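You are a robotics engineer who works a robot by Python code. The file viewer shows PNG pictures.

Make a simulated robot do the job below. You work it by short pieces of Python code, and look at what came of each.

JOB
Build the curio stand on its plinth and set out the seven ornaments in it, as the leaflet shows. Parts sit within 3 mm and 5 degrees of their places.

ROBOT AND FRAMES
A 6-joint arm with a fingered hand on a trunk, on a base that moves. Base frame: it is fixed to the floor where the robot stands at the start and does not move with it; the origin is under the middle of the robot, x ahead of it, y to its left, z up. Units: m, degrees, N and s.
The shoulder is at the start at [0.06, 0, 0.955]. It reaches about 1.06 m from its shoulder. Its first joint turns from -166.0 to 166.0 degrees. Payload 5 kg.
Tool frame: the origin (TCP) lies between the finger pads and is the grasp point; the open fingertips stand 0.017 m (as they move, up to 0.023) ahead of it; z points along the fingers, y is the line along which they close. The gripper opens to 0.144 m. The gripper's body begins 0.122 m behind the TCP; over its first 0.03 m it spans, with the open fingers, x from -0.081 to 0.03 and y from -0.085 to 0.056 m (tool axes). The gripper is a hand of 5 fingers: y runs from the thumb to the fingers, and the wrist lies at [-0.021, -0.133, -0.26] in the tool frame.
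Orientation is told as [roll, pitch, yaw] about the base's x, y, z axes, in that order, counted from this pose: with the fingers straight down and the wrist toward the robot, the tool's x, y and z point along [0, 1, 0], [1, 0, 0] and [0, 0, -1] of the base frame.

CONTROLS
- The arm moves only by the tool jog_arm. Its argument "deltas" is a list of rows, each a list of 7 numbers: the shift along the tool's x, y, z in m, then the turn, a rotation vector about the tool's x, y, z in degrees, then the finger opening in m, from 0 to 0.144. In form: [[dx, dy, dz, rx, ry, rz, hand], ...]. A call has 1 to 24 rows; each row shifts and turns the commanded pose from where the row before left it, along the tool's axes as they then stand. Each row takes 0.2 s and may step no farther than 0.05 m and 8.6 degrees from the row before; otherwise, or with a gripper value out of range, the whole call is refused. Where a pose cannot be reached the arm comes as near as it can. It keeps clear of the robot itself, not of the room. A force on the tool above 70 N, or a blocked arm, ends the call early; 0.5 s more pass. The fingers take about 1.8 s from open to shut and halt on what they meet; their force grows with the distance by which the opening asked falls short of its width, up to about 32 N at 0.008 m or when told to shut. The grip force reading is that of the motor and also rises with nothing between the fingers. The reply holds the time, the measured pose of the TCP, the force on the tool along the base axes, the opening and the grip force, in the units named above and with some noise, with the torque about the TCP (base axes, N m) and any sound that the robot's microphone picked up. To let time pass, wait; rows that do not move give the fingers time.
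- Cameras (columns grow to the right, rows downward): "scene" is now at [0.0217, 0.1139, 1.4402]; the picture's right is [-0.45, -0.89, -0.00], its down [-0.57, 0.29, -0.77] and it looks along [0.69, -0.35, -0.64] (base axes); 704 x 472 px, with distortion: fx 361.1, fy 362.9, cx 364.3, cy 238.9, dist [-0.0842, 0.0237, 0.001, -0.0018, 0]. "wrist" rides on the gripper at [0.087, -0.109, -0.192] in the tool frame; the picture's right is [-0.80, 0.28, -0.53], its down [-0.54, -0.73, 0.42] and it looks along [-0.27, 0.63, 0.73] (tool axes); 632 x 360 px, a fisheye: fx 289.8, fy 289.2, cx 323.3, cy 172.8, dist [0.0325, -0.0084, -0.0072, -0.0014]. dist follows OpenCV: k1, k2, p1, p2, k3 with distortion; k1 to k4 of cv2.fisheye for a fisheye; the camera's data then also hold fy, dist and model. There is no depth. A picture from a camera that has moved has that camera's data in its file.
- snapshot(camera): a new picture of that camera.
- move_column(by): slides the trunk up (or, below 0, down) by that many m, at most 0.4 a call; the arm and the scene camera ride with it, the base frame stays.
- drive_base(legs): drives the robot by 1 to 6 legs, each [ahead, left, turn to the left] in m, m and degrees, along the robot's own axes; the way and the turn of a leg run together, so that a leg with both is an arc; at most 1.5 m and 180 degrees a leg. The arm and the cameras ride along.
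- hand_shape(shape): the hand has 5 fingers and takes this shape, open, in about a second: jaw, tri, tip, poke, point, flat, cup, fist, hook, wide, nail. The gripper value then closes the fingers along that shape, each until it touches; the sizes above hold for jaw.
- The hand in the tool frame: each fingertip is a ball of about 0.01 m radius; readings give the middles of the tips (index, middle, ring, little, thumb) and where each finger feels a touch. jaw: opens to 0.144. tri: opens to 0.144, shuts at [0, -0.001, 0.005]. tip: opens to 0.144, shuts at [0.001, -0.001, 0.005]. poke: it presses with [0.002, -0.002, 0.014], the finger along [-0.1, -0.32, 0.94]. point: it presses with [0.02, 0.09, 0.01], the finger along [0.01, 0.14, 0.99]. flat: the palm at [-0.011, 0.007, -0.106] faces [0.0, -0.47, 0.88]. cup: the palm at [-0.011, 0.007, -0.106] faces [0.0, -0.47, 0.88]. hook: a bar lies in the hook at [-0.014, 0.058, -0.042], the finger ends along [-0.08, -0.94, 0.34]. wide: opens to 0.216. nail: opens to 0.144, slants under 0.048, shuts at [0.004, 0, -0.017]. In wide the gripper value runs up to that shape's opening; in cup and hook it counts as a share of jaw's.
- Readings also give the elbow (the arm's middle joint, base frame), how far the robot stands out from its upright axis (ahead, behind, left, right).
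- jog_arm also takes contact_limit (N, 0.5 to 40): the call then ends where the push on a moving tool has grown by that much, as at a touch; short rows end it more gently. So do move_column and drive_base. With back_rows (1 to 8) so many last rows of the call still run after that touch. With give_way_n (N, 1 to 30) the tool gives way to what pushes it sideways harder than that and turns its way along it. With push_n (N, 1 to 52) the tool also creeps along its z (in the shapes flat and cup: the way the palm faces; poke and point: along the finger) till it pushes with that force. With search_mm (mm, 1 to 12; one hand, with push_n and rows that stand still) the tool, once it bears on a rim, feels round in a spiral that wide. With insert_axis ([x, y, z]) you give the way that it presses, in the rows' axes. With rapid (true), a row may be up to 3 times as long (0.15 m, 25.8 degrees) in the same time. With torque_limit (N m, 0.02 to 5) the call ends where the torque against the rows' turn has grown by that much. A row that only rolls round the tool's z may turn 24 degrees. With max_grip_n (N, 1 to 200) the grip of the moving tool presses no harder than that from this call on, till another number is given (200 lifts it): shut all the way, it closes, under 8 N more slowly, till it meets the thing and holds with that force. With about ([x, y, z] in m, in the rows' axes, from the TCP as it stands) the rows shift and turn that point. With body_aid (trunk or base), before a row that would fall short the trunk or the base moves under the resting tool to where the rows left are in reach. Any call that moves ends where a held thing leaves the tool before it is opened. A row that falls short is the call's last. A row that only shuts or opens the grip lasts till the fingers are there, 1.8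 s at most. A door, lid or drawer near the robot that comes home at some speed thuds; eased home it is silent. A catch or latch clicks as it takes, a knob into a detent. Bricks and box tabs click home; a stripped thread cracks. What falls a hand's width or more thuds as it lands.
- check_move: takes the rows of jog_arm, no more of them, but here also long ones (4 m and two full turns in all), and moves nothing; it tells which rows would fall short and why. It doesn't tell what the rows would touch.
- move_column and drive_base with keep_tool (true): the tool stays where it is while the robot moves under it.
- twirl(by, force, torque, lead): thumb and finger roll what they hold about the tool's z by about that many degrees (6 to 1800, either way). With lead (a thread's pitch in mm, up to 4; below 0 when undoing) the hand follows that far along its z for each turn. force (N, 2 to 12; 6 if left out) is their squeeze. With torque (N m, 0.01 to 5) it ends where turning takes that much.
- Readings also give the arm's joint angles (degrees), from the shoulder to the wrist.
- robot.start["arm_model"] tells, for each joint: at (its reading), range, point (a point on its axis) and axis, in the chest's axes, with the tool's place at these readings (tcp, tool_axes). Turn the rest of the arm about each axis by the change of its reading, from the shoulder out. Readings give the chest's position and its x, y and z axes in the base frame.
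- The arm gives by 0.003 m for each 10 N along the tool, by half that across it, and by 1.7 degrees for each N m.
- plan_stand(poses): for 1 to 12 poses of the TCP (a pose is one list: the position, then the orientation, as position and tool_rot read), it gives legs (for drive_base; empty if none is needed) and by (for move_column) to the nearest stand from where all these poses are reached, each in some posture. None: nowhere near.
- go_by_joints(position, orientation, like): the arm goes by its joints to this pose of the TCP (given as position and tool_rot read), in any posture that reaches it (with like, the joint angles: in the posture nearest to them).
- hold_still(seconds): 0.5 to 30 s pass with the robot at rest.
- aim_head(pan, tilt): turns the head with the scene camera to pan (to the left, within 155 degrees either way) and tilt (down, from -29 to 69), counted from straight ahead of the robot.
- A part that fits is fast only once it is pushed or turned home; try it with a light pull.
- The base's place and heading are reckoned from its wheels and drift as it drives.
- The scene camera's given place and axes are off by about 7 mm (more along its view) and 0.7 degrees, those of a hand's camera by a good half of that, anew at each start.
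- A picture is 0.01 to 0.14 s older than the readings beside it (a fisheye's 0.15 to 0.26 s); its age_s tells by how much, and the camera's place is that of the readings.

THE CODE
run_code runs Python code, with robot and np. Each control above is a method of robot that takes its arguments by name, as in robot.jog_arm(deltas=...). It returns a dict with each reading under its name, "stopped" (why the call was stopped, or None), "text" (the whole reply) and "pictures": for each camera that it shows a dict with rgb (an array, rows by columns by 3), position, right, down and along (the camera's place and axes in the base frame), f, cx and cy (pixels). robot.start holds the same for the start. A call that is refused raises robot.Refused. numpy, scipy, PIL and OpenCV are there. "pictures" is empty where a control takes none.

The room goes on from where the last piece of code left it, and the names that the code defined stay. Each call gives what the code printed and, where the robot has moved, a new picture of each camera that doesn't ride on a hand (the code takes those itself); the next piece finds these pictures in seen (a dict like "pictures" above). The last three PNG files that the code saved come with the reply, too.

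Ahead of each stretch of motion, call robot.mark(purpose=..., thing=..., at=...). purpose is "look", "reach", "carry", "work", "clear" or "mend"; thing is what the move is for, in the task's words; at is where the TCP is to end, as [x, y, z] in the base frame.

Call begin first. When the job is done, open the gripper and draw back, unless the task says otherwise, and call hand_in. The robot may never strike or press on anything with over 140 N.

Request:
begin()

```text
The code runs in /workdir/runs/start0.
clock: 0.0
position: [0.3243, -0.3837, 1.1358]
tool_rot: [0.0, 0.0, 0.1]
contact_force: [-0.5, -0.2, -0.3]
torque: [0.0, 0.01, 0.0]
opening: 0.1436
gripper_force: 0.1
shape: jaw
fingertips: [[0.0088, 0.0809, 0.005], [-0.0164, 0.0825, 0.006], [-0.04, 0.0828, -0.0001], [-0.0613, 0.0794, -0.0257], [0.0004, -0.0832, 0.0037]]
joint angles: [71.9, -2.8, 0.0, 86.0, 3.3, 102.2, -103.3]
elbow: [0.0659, -0.0207, 1.3096]
trunk travel left (down, up): [-0.364, 0.226]
robot x, y, heading: [0.0013, -0.0006, 0.0]
stands out: [0.433, 0.319, 0.319, 0.472]
chest position: [0.0008, -0.0001, 0.955]
chest axes: [[1.0, 0.0, -0.0001], [0.0, 1.0, 0.0005], [0.0001, -0.0005, 1.0]]
head pan, tilt: [-26.8, 39.7]
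at 0 s; pictures: scene
```

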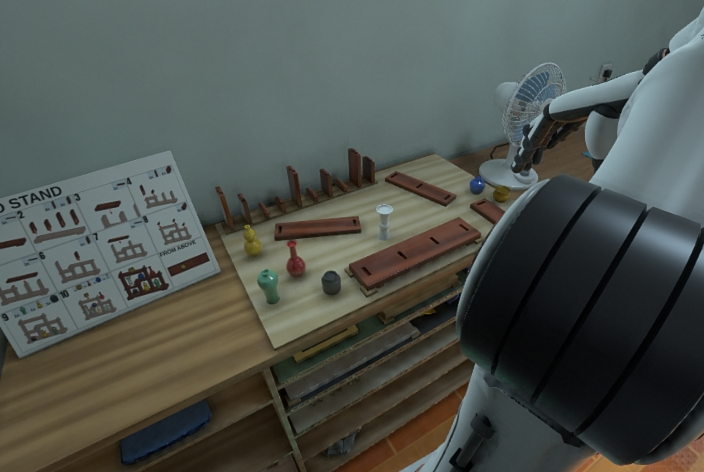

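```python
import cv2, json
from PIL import Image
print(robot.start.keys())
for k,v in robot.start.items():
    if k not in ('pictures','text'): print(k, v)
p=robot.start['pictures']['scene']
print({k:v for k,v in p.items() if k!='rgb'})
s=robot.snapshot(camera='scene')
w=robot.snapshot(camera='wrist')
print(s['text']); print(w['text'])
for nm,r in (('scene',s),('wrist',w)):
    q=r['pictures'][nm]; print({k:v for k,v in q.items() if k!='rgb'})
im=s['pictures']['scene']['rgb']
Image.fromarray(cv2.resize(im[130:370,0:240],None,fx=5,fy=5,interpolation=cv2.INTER_CUBIC)).save('a.png')
Image.fromarray(cv2.resize(im[130:360,200:540],None,fx=4,fy=4,interpolation=cv2.INTER_CUBIC)).save('b.png')
Image.fromarray(cv2.resize(w['pictures']['wrist']['rgb'],None,fx=2,fy=2,interpolation=cv2.INTER_CUBIC)).save('c.png')
```

```text
dict_keys(['stopped', 'text', 'clock', 'position', 'tool_rot', 'contact_force', 'torque', 'opening', 'gripper_force', 'shape', 'fingertips', 'joint angles', 'elbow', 'trunk travel left (down, up)', 'robot x, y, heading', 'stands out', 'chest position', 'chest axes', 'head pan, tilt', 'pictures', 'arm_model'])
stopped None
clock 0.0
position [0.3243, -0.3837, 1.1358]
tool_rot [0.0, 0.0, 0.1]
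contact_force [-0.5, -0.2, -0.3]
torque [0.0, 0.01, 0.0]
opening 0.1436
gripper_force 0.1
shape jaw
fingertips [[0.0088, 0.0809, 0.005], [-0.0164, 0.0825, 0.006], [-0.04, 0.0828, -0.0001], [-0.0613, 0.0794, -0.0257], [0.0004, -0.0832, 0.0037]]
joint angles [71.9, -2.8, 0.0, 86.0, 3.3, 102.2, -103.3]
elbow [0.0659, -0.0207, 1.3096]
trunk travel left (down, up) [-0.364, 0.226]
robot x, y, heading [0.0013, -0.0006, 0.0]
stands out [0.433, 0.319, 0.319, 0.472]
chest position [0.0008, -0.0001, 0.955]
chest axes [[1.0, 0.0, -0.0001], [0.0, 1.0, 0.0005], [0.0001, -0.0005, 1.0]]
head pan, tilt [-26.8, 39.7]
arm_model {'at': [71.94, -2.75, 0.0, 85.97, 3.27, 102.22, -103.25], 'range': [[-164.0, 164.0], [-84.0, 118.0], [0.0, 0.0], [2.0, 147.0], [-164.0, 164.0], [-164.0, 164.0], [-172.0, 172.0]], 'point': [[0.06, 0.0004, -0.1714], [0.0599, 0.0005, 0.0002], [0.0584, 0.0054, 0.1062], [0.0668, -0.0203, 0.3555], [0.1058, -0.1398, 0.4099], [0.1917, -0.4032, 0.443], [0.2338, -0.4033, 0.3871]], 'axis': [[0.0001, -0.0005, -1.0], [0.9507, 0.31, -0.0001], [0.0, 0.0, 0.0], [0.9507, 0.31, -0.0001], [0.3078, -0.944, 0.1186], [0.9741, -0.1986, 0.1083], [0.602, -0.0009, -0.7985]], 'slides': [False, False, False, False, False, False, False], 'tcp': [0.325, -0.3822, 0.1828], 'tool_axes': [[0.0002, 1.0, -0.001], [1.0, -0.0002, 0.0003], [0.0003, -0.001, -1.0]]}
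{'position': array([0.0217, 0.1139, 1.4402]), 'right': array([-4.505e-01, -8.928e-01, -5.000e-04]), 'down': array([-0.5708,  0.2884, -0.7688]), 'along': array([ 0.6865, -0.3461, -0.6395]), 'f': 361.1, 'cx': 364.3, 'cy': 238.9, 'fy': 362.9, 'dist': array([-0.0842,  0.0237,  0.001 , -0.0018,  0.    ]), 'model': 'radial', 'age_s': 0.134}
taken
taken
{'position': array([0.0217, 0.1139, 1.4402]), 'right': array([-4.505e-01, -8.928e-01, -5.000e-04]), 'down': array([-0.5708,  0.2884, -0.7688]), 'along': array([ 0.6865, -0.3461, -0.6395]), 'f': 361.1, 'cx': 364.3, 'cy': 238.9, 'fy': 362.9, 'dist': array([-0.0842,  0.0237,  0.001 , -0.0018,  0.    ]), 'model': 'radial', 'age_s': 0.134}
{'position': array([ 0.2178, -0.2964,  1.3295]), 'right': array([ 0.2837, -0.7962,  0.5344]), 'down': array([-0.7251, -0.5427, -0.4237]), 'along': array([ 0.6275, -0.2673, -0.7314]), 'f': 289.8, 'cx': 323.3, 'cy': 172.8, 'fy': 289.2, 'dist': array([ 0.0325, -0.0084, -0.0072, -0.0014]), 'model': 'fisheye', 'age_s': 0.207}
at 0 s; pictures: a.png, b.png, c.png
```

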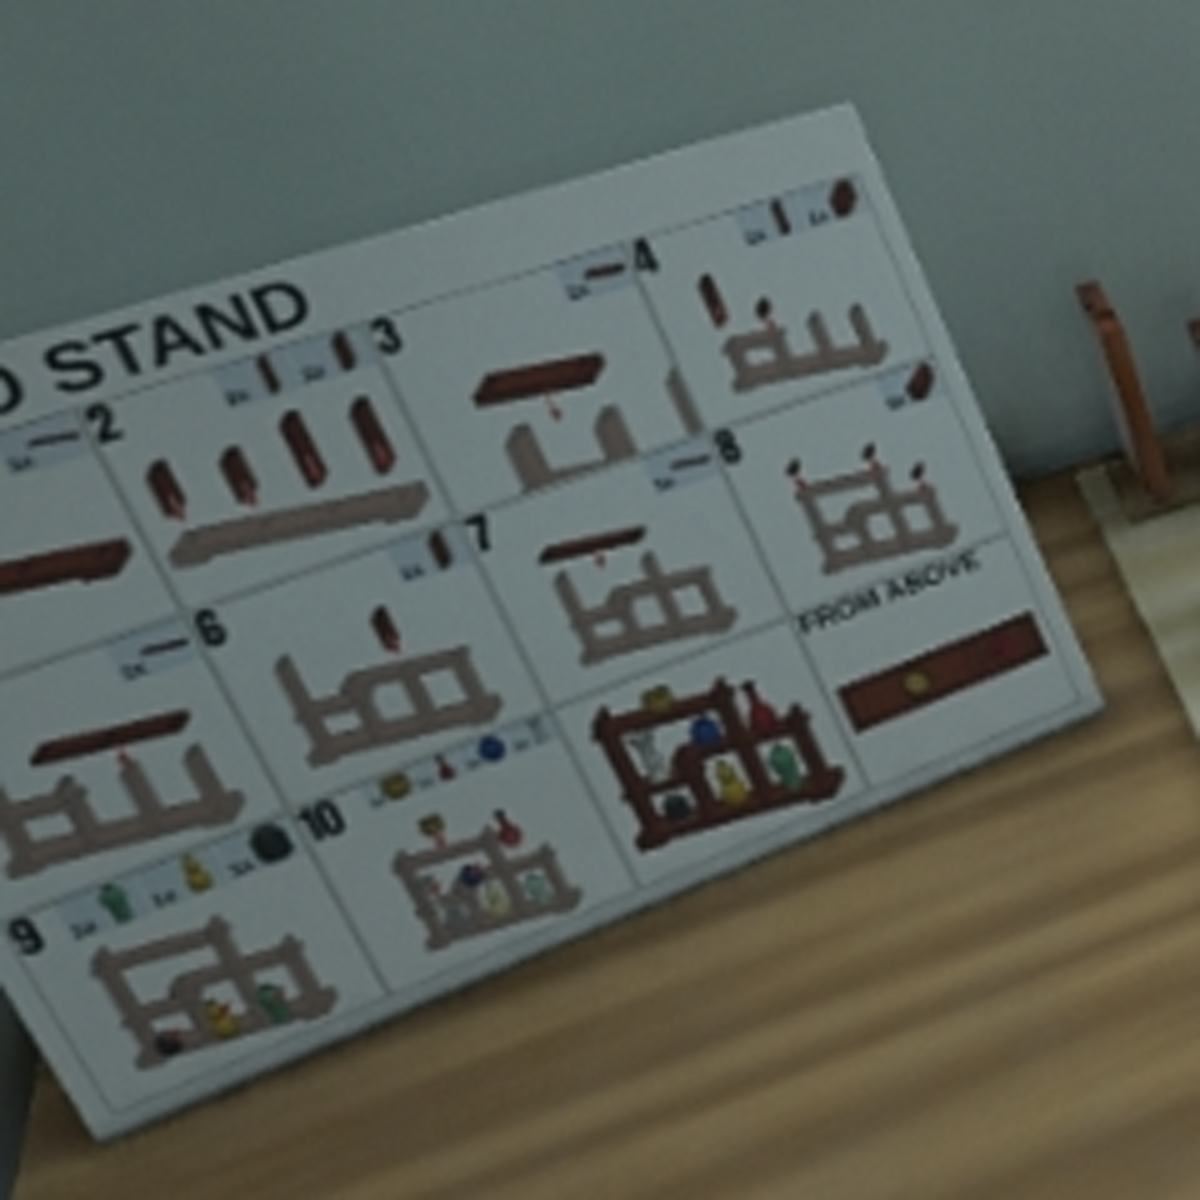

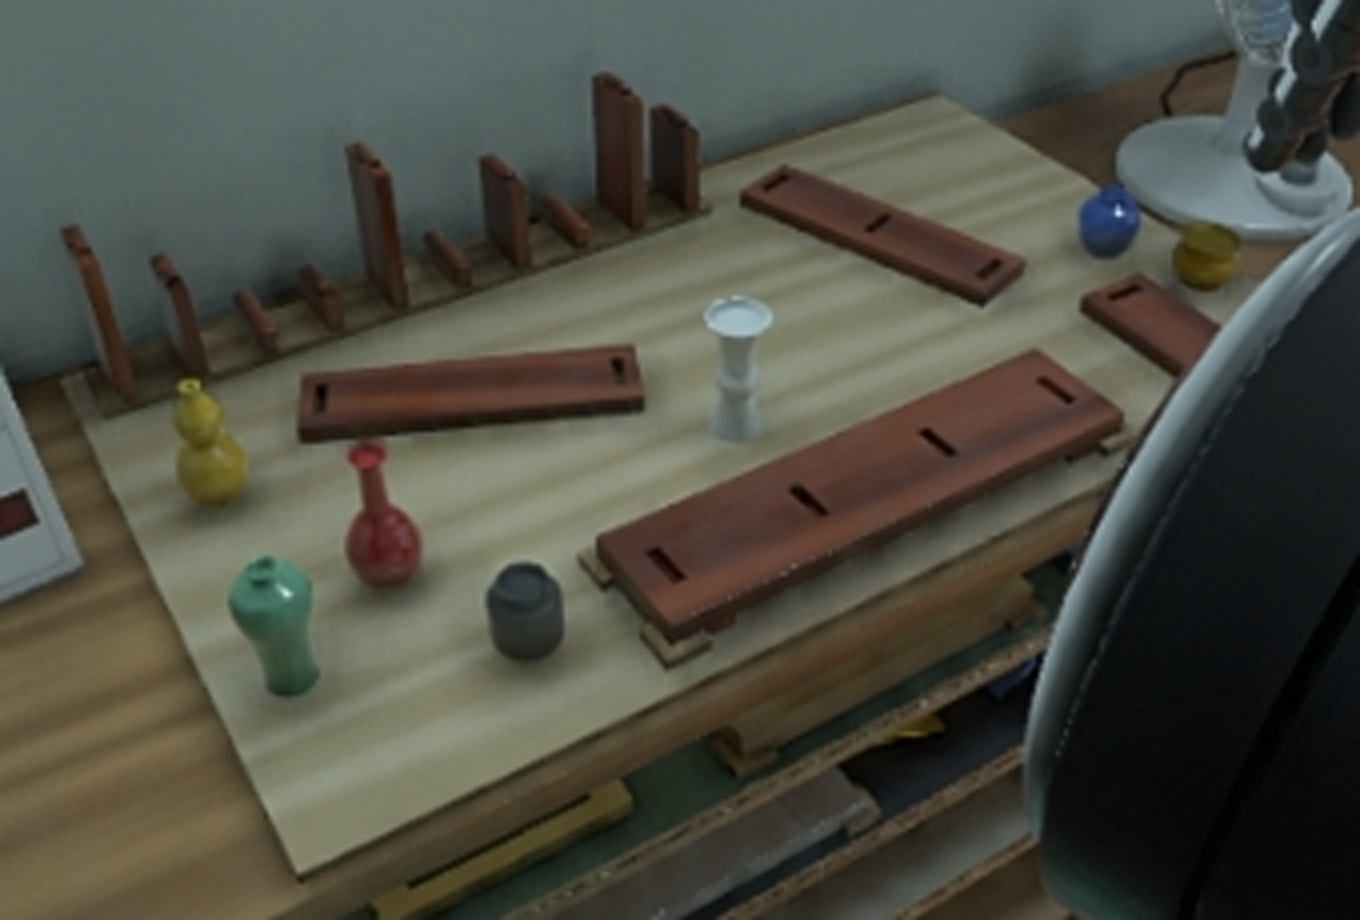

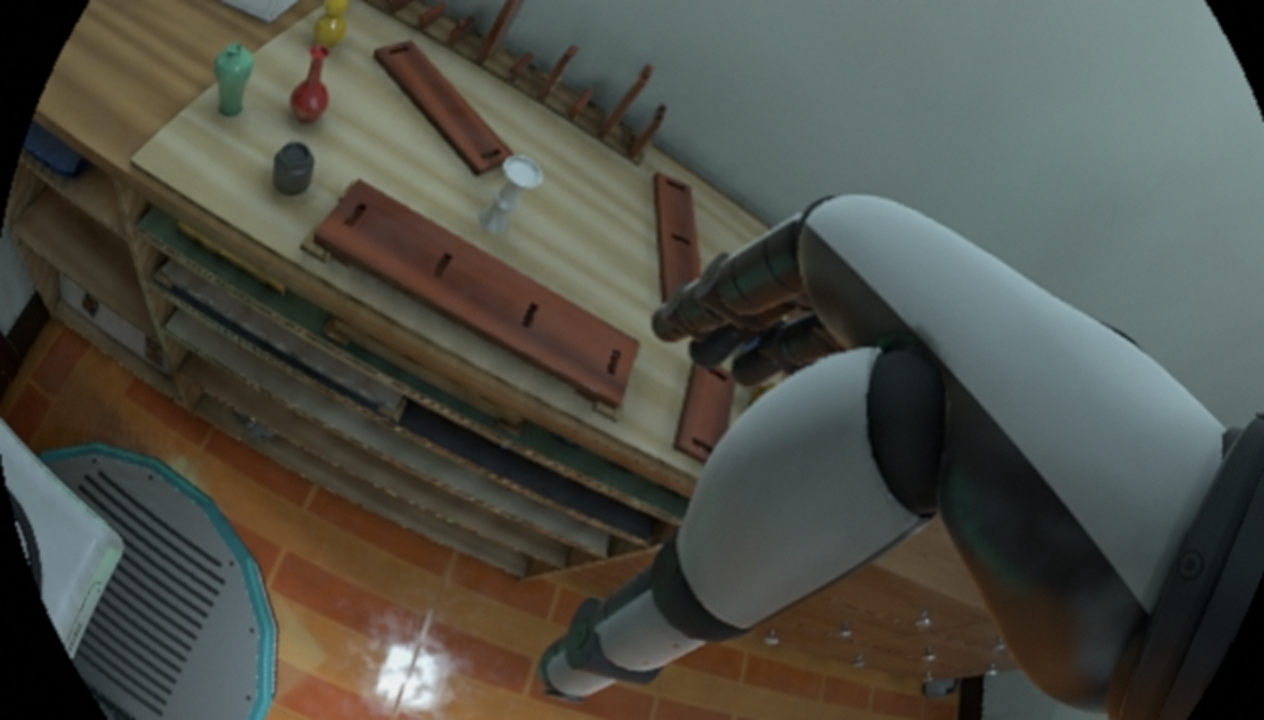

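```python
from scipy.spatial.transform import Rotation as Rot
from scipy.optimize import least_squares
np.set_printoptions(precision=4,suppress=True,linewidth=160)
def camR(c): 
    R=np.array([c['right'],c['down'],c['along']],float).T
    u,_,vt=np.linalg.svd(R); return u@vt
def K(c): return np.array([[c['f'],0,c['cx']],[0,c['fy'],c['cy']],[0,0,1.]])
def rays(c,uv):
    uv=np.array(uv,float).reshape(-1,1,2)
    if c['model']=='fisheye':
        x=(uv[:,0,0]-c['cx'])/c['f']; y=(uv[:,0,1]-c['cy'])/c['fy']; td=np.hypot(x,y); t=td.copy(); k=c['dist']
        for i in range(20):
            t2=t*t; f=t*(1+k[0]*t2+k[1]*t2**2+k[2]*t2**3+k[3]*t2**4)-td
            t-=f/(1+3*k[0]*t2+5*k[1]*t2**2+7*k[2]*t2**3+9*k[3]*t2**4)
        s_=np.sin(t)/np.maximum(td,1e-9); d=np.c_[x*s_,y*s_,np.cos(t)]
    else:
        n=cv2.undistortPointsIter(uv,K(c),np.array(c['dist']),None,None,(3,50,1e-9))[:,0]; d=np.c_[n,np.ones(len(n))]
    d=d@camR(c).T; return d/np.linalg.norm(d,axis=1)[:,None]
def proj(c,P):
    P=np.array(P,float).reshape(-1,3); q=(P-c['position'])@camR(c); k=c['dist']
    if c['model']=='fisheye':
        r=np.hypot(q[:,0],q[:,1]); t=np.arctan2(r,q[:,2]); t2=t*t; td=t*(1+k[0]*t2+k[1]*t2**2+k[2]*t2**3+k[3]*t2**4)
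        x=q[:,0]/np.maximum(r,1e-9)*td; y=q[:,1]/np.maximum(r,1e-9)*td
    else:
        a=q[:,0]/q[:,2]; b=q[:,1]/q[:,2]; r2=a*a+b*b; g=1+k[0]*r2+k[1]*r2**2+k[4]*r2**3
        x=a*g+2*k[2]*a*b+k[3]*(r2+2*a*a); y=b*g+k[2]*(r2+2*b*b)+2*k[3]*a*b
    return np.c_[x*c['f']+c['cx'],y*c['fy']+c['cy']]
def onz(c,uv,z):
    d=rays(c,uv); return c['position']+d*((z-c['position'][2])/d[:,2])[:,None]
def tri(obs):
    A=np.zeros((3,3));b=np.zeros(3)
    for c,uv in obs:
        d=rays(c,uv)[0]; M=np.eye(3)-np.outer(d,d); A+=M; b+=M@c['position']
    P=np.linalg.solve(A,b); return P,[np.round(proj(c,P)[0]-uv,1) for c,uv in obs]
def snap(cam,n=8):
    L=[robot.snapshot(camera=cam)['pictures'][cam] for i in range(n)]
    c=dict(L[-1]); c['rgb']=np.mean([l['rgb'].astype(np.float32) for l in L],0)
    for k in ('position','right','down','along'): c[k]=np.mean([l[k] for l in L],0)
    return c
S0=snap('scene'); W0=snap('wrist')
def b2(u,v): return ((u+.5)/4-.5+200,(v+.5)/4-.5+130)
def c2(u,v): return ((u+.5)/2-.5,(v+.5)/2-.5)
for nm,a,b in [('matFL',(299,874),(132,161)),('slot1',(665,564),(355,214)),('slot2',(809,499),(443,264)),('slot3',(938,441),(530,314)),('slot4',(1057,390),(613,361)),('vase top',(738,316),(522,171)),('shelfA r',(619,370),(490,154)),('shelfA l',(321,397),(398,50)),('shelfB far',(776,181),(676,186)),('shelfB mid',(877,223),(680,238)),('u9',(617,83),(646,72)),('u10',(675,115),(661,110))]:
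    print(nm,tri([(S0,b2(*a)),(W0,c2(*b))]))
a=robot.snapshot(camera='scene')['pictures']['scene']['rgb'].astype(float);b=robot.snapshot(camera='scene')['pictures']['scene']['rgb'].astype(float)
print(np.std(a-b))
```

```text
matFL (array([0.4518, 0.0917, 0.8471]), [array([-1.1, -1.8]), array([-0.8,  1.9])])
slot1 (array([ 0.5323, -0.1449,  0.8779]), [array([-1. , -1.7]), array([-0.9,  2.1])])
slot2 (array([ 0.5398, -0.2423,  0.8804]), [array([-1. , -1.6]), array([-0.9,  2.2])])
slot3 (array([ 0.5458, -0.3373,  0.8834]), [array([-1. , -1.5]), array([-0.8,  2.1])])
slot4 (array([ 0.5496, -0.4304,  0.8879]), [array([-1.1, -1.6]), array([-0.9,  2.4])])
vase top (array([ 0.6428, -0.2517,  0.9404]), [array([-0.5, -1.2]), array([-0.8,  1.4])])
shelfA r (array([ 0.7106, -0.2026,  0.8716]), [array([-0.6, -1.4]), array([-0.9,  1.5])])
shelfA l (array([ 0.7744, -0.02  ,  0.8705]), [array([-0.6, -1.8]), array([-1. ,  1.7])])
shelfB far (array([ 0.8694, -0.4153,  0.8762]), [array([-0.3, -1.1]), array([-0.8,  1.1])])
shelfB mid (array([ 0.7777, -0.4482,  0.8795]), [array([-0.4, -1.2]), array([-0.8,  1.3])])
u9 (array([ 0.8883, -0.2892,  0.9782]), [array([-0.2, -1. ]), array([-0.8,  0.9])])
u10 (array([ 0.8861, -0.3345,  0.9456]), [array([-0.3, -1.7]), array([-1.2,  1.5])])
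1.083844541461283
at 0 s; pictures: none, as the robot has not moved
```

```python
robot.mark(purpose='look',thing='leaflet',at=[0.3243,-0.3837,1.1358])
r=robot.aim_head(pan=-8,tilt=36)
print(r['text'])
S1=snap('scene',16)
print({k:v for k,v in S1.items() if k!='rgb'})
def save(im,name,box=None,s=1,gain=1.0,gamma=1.0):
    if box: im=im[box[1]:box[3],box[0]:box[2]]
    im=cv2.resize(np.float32(im),None,fx=s,fy=s,interpolation=cv2.INTER_CUBIC)
    im=255*np.clip(im*gain/255,0,1)**gamma
    Image.fromarray(np.uint8(im)).save(name)
save(S1['rgb'],'a.png',None,2,1.3)
```

```text
clock: 1.2
position: [0.3243, -0.3837, 1.1358]
tool_rot: [0.0, 0.0, 0.1]
contact_force: [-0.1, -0.4, -0.2]
torque: [-0.01, -0.01, 0.01]
opening: 0.1436
gripper_force: 0.0
shape: jaw
fingertips: [[0.0088, 0.0809, 0.005], [-0.0164, 0.0825, 0.006], [-0.04, 0.0828, -0.0001], [-0.0613, 0.0794, -0.0257], [0.0004, -0.0832, 0.0037]]
joint angles: [71.9, -2.8, 0.0, 86.0, 3.3, 102.2, -103.3]
elbow: [0.0659, -0.0207, 1.3096]
trunk travel left (down, up): [-0.364, 0.226]
robot x, y, heading: [0.0013, -0.0006, 0.0]
stands out: [0.433, 0.319, 0.319, 0.472]
chest position: [0.0007, -0.0001, 0.955]
chest axes: [[1.0, 0.0, 0.0], [0.0, 1.0, 0.0005], [0.0, -0.0005, 1.0]]
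head pan, tilt: [-7.9, 36.0]
{'position': array([0.0333, 0.1421, 1.4463]), 'right': array([-0.1379, -0.9904, -0.0005]), 'down': array([-0.582 ,  0.0815, -0.8091]), 'along': array([ 0.8014, -0.1113, -0.5877]), 'f': 361.1, 'cx': 364.3, 'cy': 238.9, 'fy': 362.9, 'dist': array([-0.0842,  0.0237,  0.001 , -0.0018,  0.    ]), 'model': 'radial', 'age_s': 0.118}
at 1 s; pictures: scene, a.png
```

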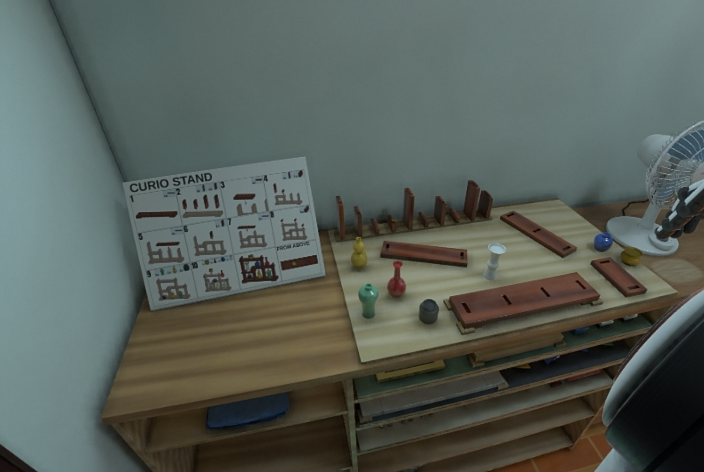

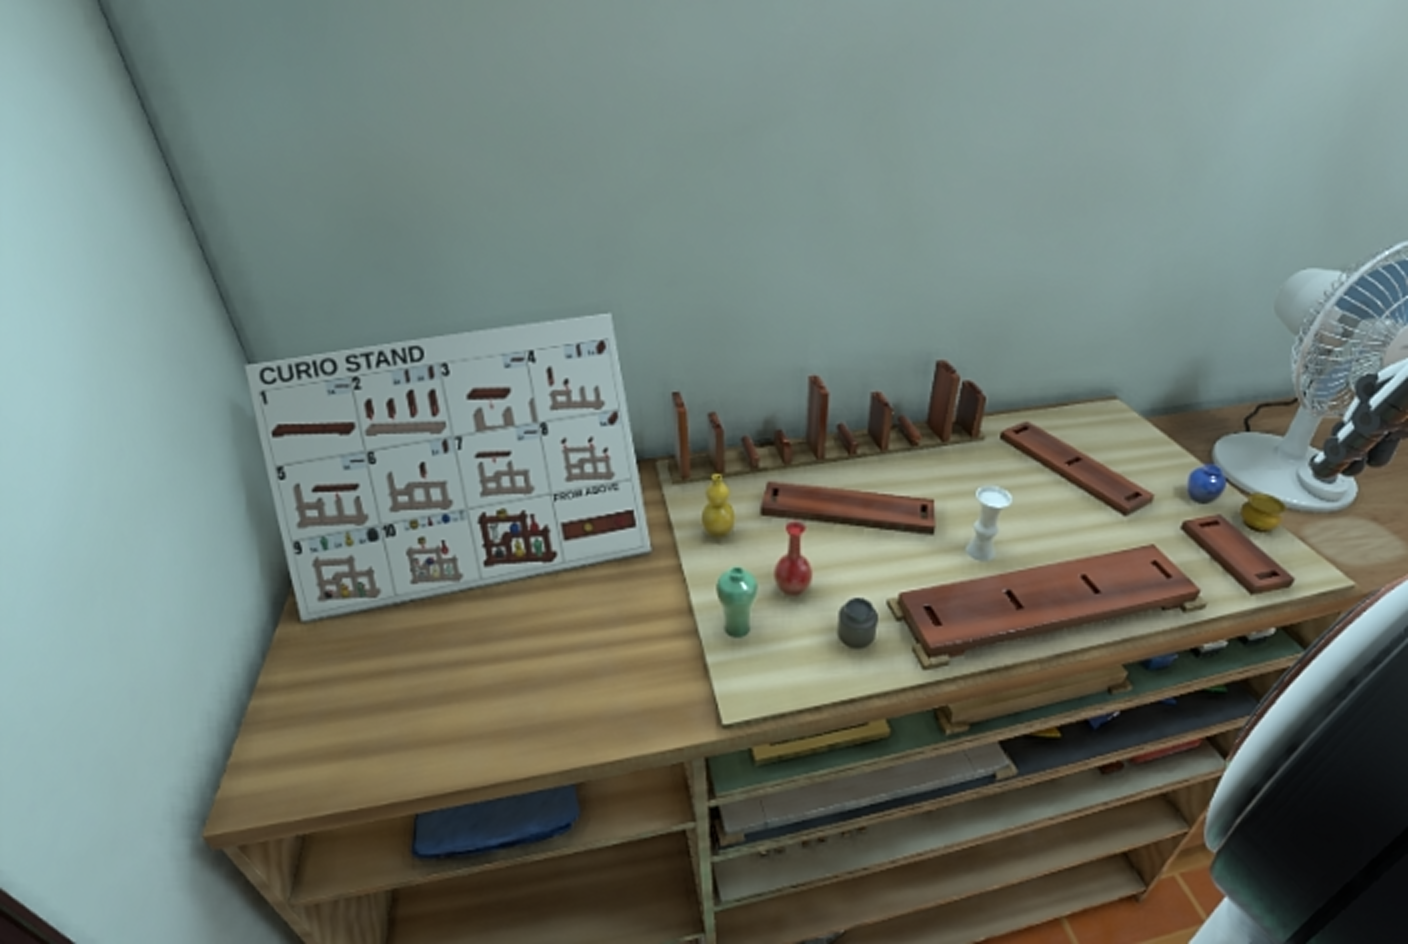

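```python
def rect(c,corners,W,H):
    d=rays(c,corners)@camR(c); n=np.float32(d[:,:2]/d[:,2:])
    Hm=cv2.getPerspectiveTransform(np.float32([[0,0],[W,0],[W,H],[0,H]]),n)
    g=np.stack(np.meshgrid(np.arange(W),np.arange(H)),-1).reshape(-1,2).astype(float)
    q=np.c_[g,np.ones(len(g))]@Hm.T; q/=q[:,2:]
    uv=proj(c,c['position']+q@camR(c).T).reshape(H,W,2).astype(np.float32)
    return cv2.remap(np.float32(c['rgb']),uv[...,0],uv[...,1],cv2.INTER_LANCZOS4)
cn=np.array([c2(246,364),c2(611,313),c2(651,551),c2(302,620)])
L1=rect(S1,cn,1600,1130)
d=rays(S1,cn); Pn=S1['position']+d*0.9
cn0=proj(S0,Pn); print(cn0)
cn0[1]=[(851+.5)/5-.5,(100+.5)/5-.5+130]; cn0[2]=[(1105+.5)/5-.5,(708+.5)/5-.5+130]; cn0[3]=[(101+.5)/5-.5,(1141+.5)/5-.5+130]
L0=rect(S0,cn0,1600,1130)
save(L1,'a.png',None,1,1.6); save(L0,'b.png',None,1,1.8)
save(S1['rgb'],'c.png',(320,170,690,370),4,1.3)
```

```text
[[-67.8216 213.5919]
 [169.7292 147.7776]
 [220.3949 269.1315]
 [ 18.5872 354.8993]]
at 1 s; pictures: a.png, b.png, c.png
```

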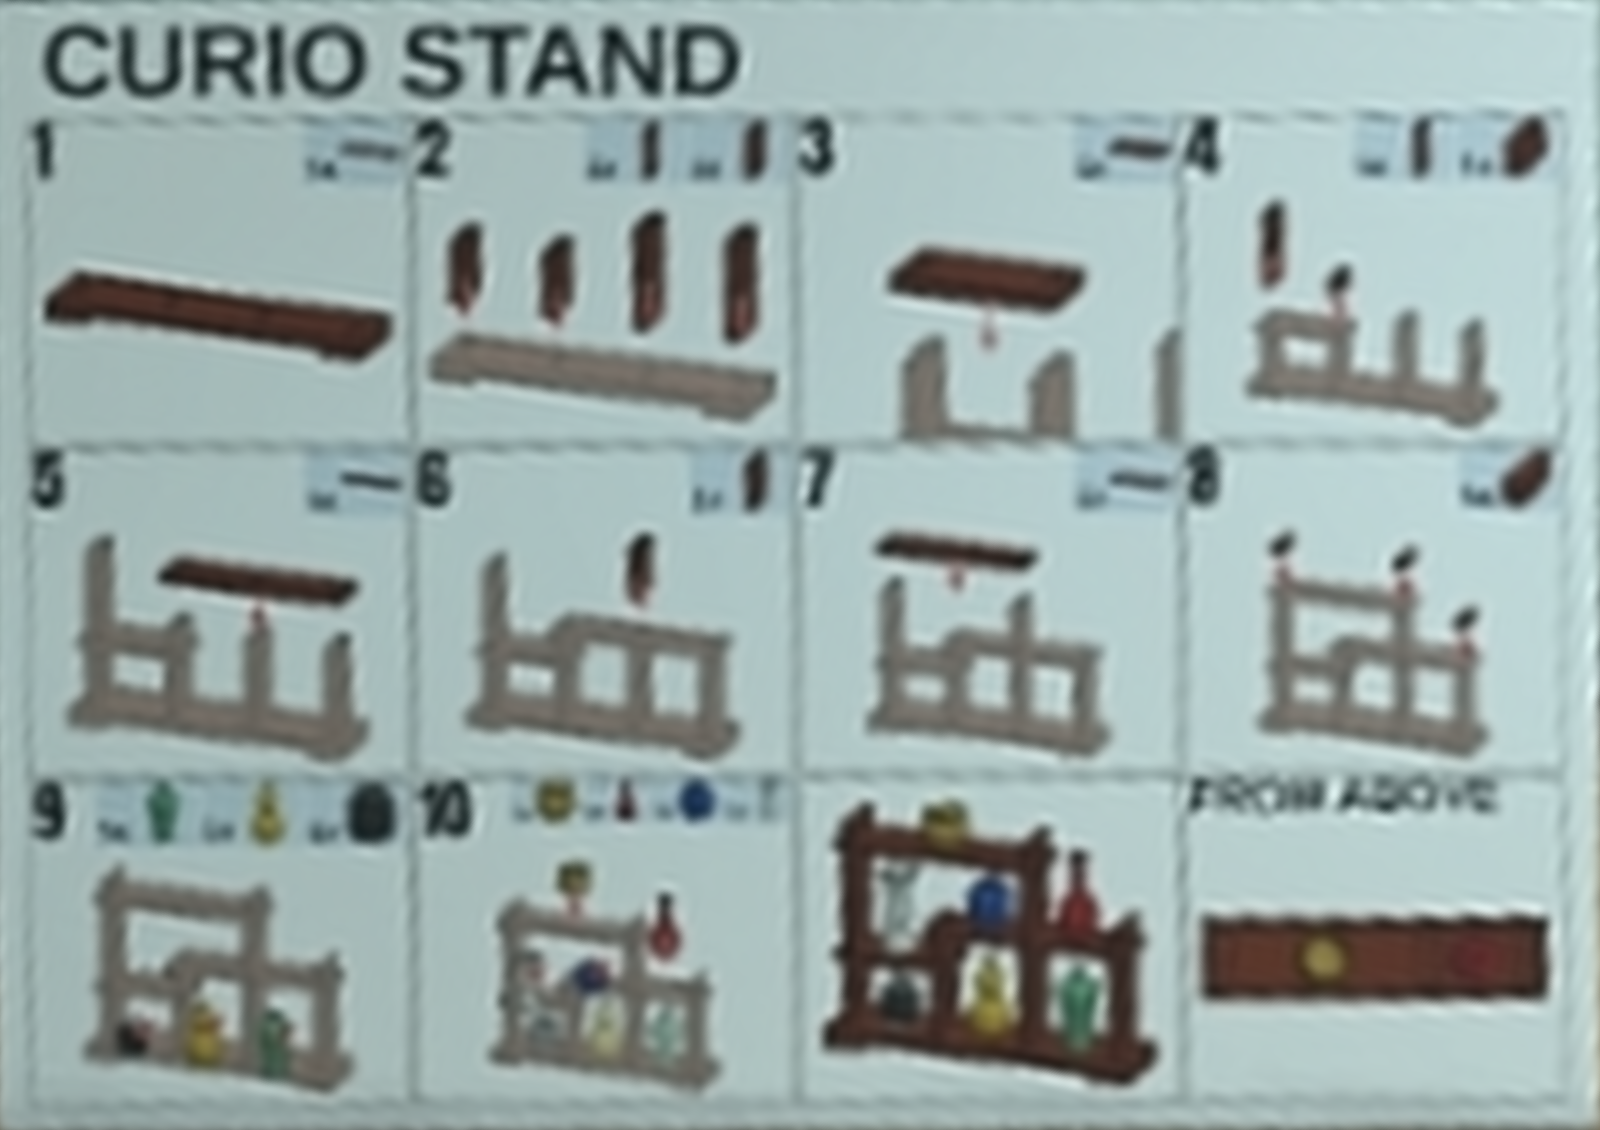

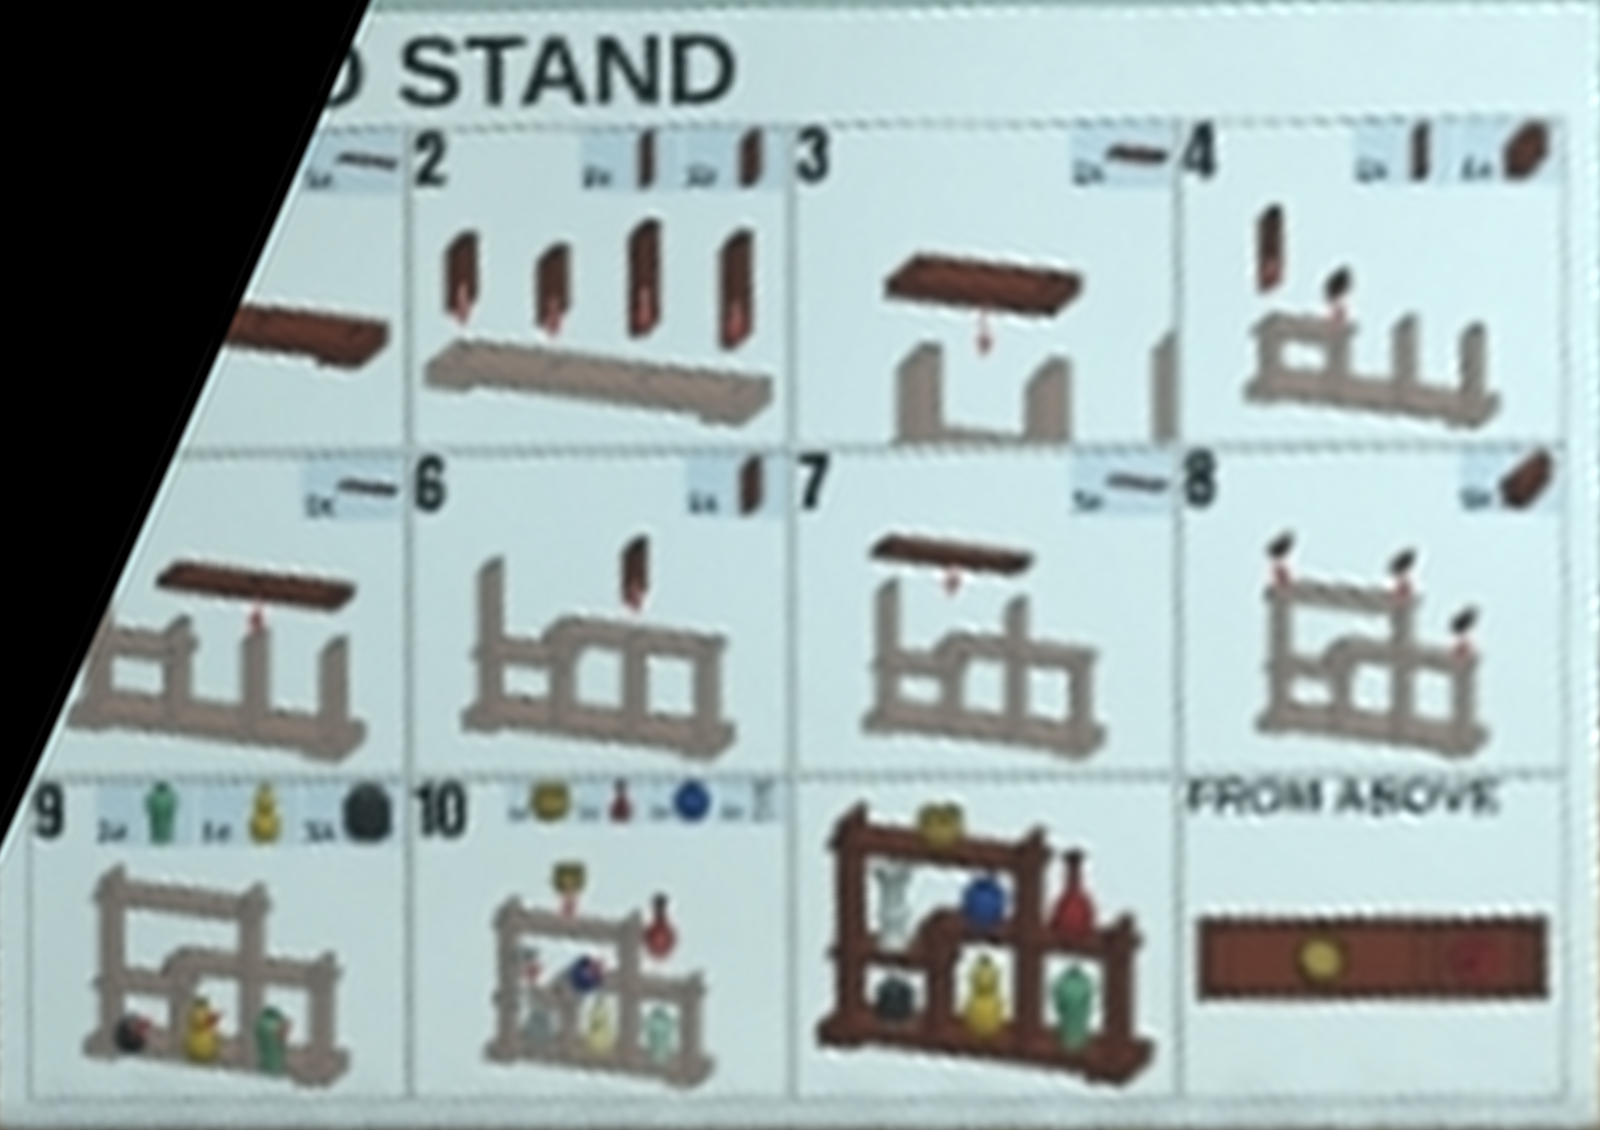

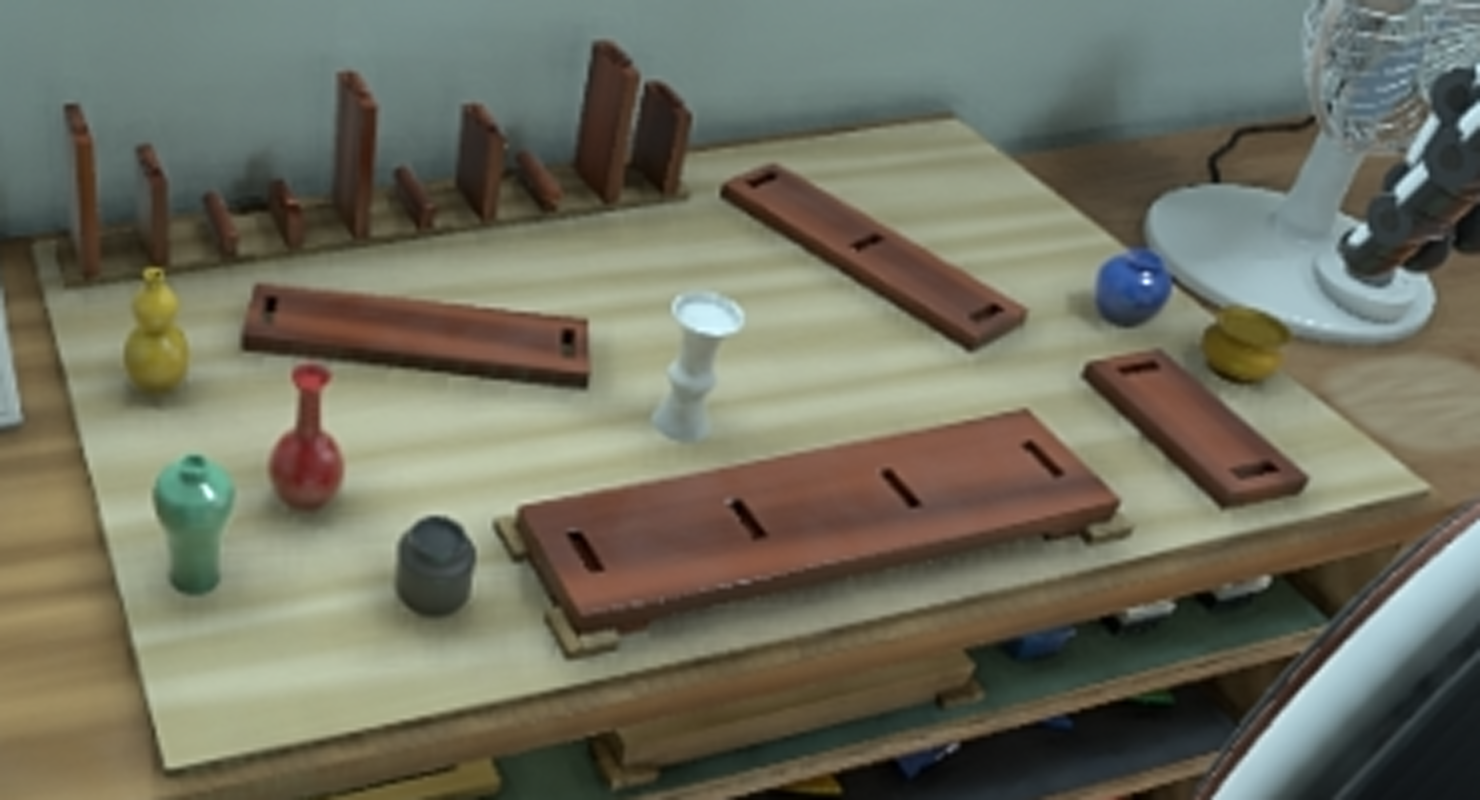

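```python
from PIL import ImageDraw
def view(c,name,box=None,s=4,gain=1.3,gamma=0.85,segs=None,pts=None,grid=10):
    im=c['rgb']; 
    if box is None: box=(0,0,im.shape[1],im.shape[0])
    box=[int(max(0,box[0])),int(max(0,box[1])),int(min(im.shape[1],box[2])),int(min(im.shape[0],box[3]))]
    im=cv2.resize(np.float32(im[box[1]:box[3],box[0]:box[2]]),None,fx=s,fy=s,interpolation=cv2.INTER_CUBIC)
    im=np.uint8(255*np.clip(im*gain/255,0,1)**gamma).copy()
    T=lambda uv:(np.array(uv,float).reshape(-1,2)-box[:2]+.5)*s-.5
    if segs:
        for sg in segs:
            col=sg[2] if len(sg)>2 else (0,255,255)
            q=T(proj(c,np.linspace(sg[0],sg[1],8)))
            cv2.polylines(im,[np.int32(q*16)],False,col,1,cv2.LINE_AA,4)
    if pts is not None:
        for q in T(pts): cv2.circle(im,tuple(np.int32(q*16)),3*16,(255,255,0),1,cv2.LINE_AA,4)
    if grid:
        for u in range((box[0]//grid+1)*grid,box[2],grid):
            x=int(T([u,0])[0,0]); cv2.line(im,(x,0),(x,6),(255,255,0),1)
            if (u//grid)%2==0: cv2.putText(im,str(u),(x-12,18),0,0.4,(255,255,0),1,cv2.LINE_AA)
        for v in range((box[1]//grid+1)*grid,box[3],grid):
            y=int(T([0,v])[0,1]); cv2.line(im,(0,y),(6,y),(255,255,0),1)
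            if (v//grid)%2==0: cv2.putText(im,str(v),(8,y+4),0,0.4,(255,255,0),1,cv2.LINE_AA)
    Image.fromarray(im).save(name)
view(W0,'a.png',(50,0,400,250),4,grid=0)
view(S0,'b.png',(205,135,385,245),8,gain=1.6,grid=0)
view(S1,'c.png',(325,170,505,250),8,gain=1.5,grid=0)
```

```text
at 1 s; pictures: a.png, b.png, c.png
```

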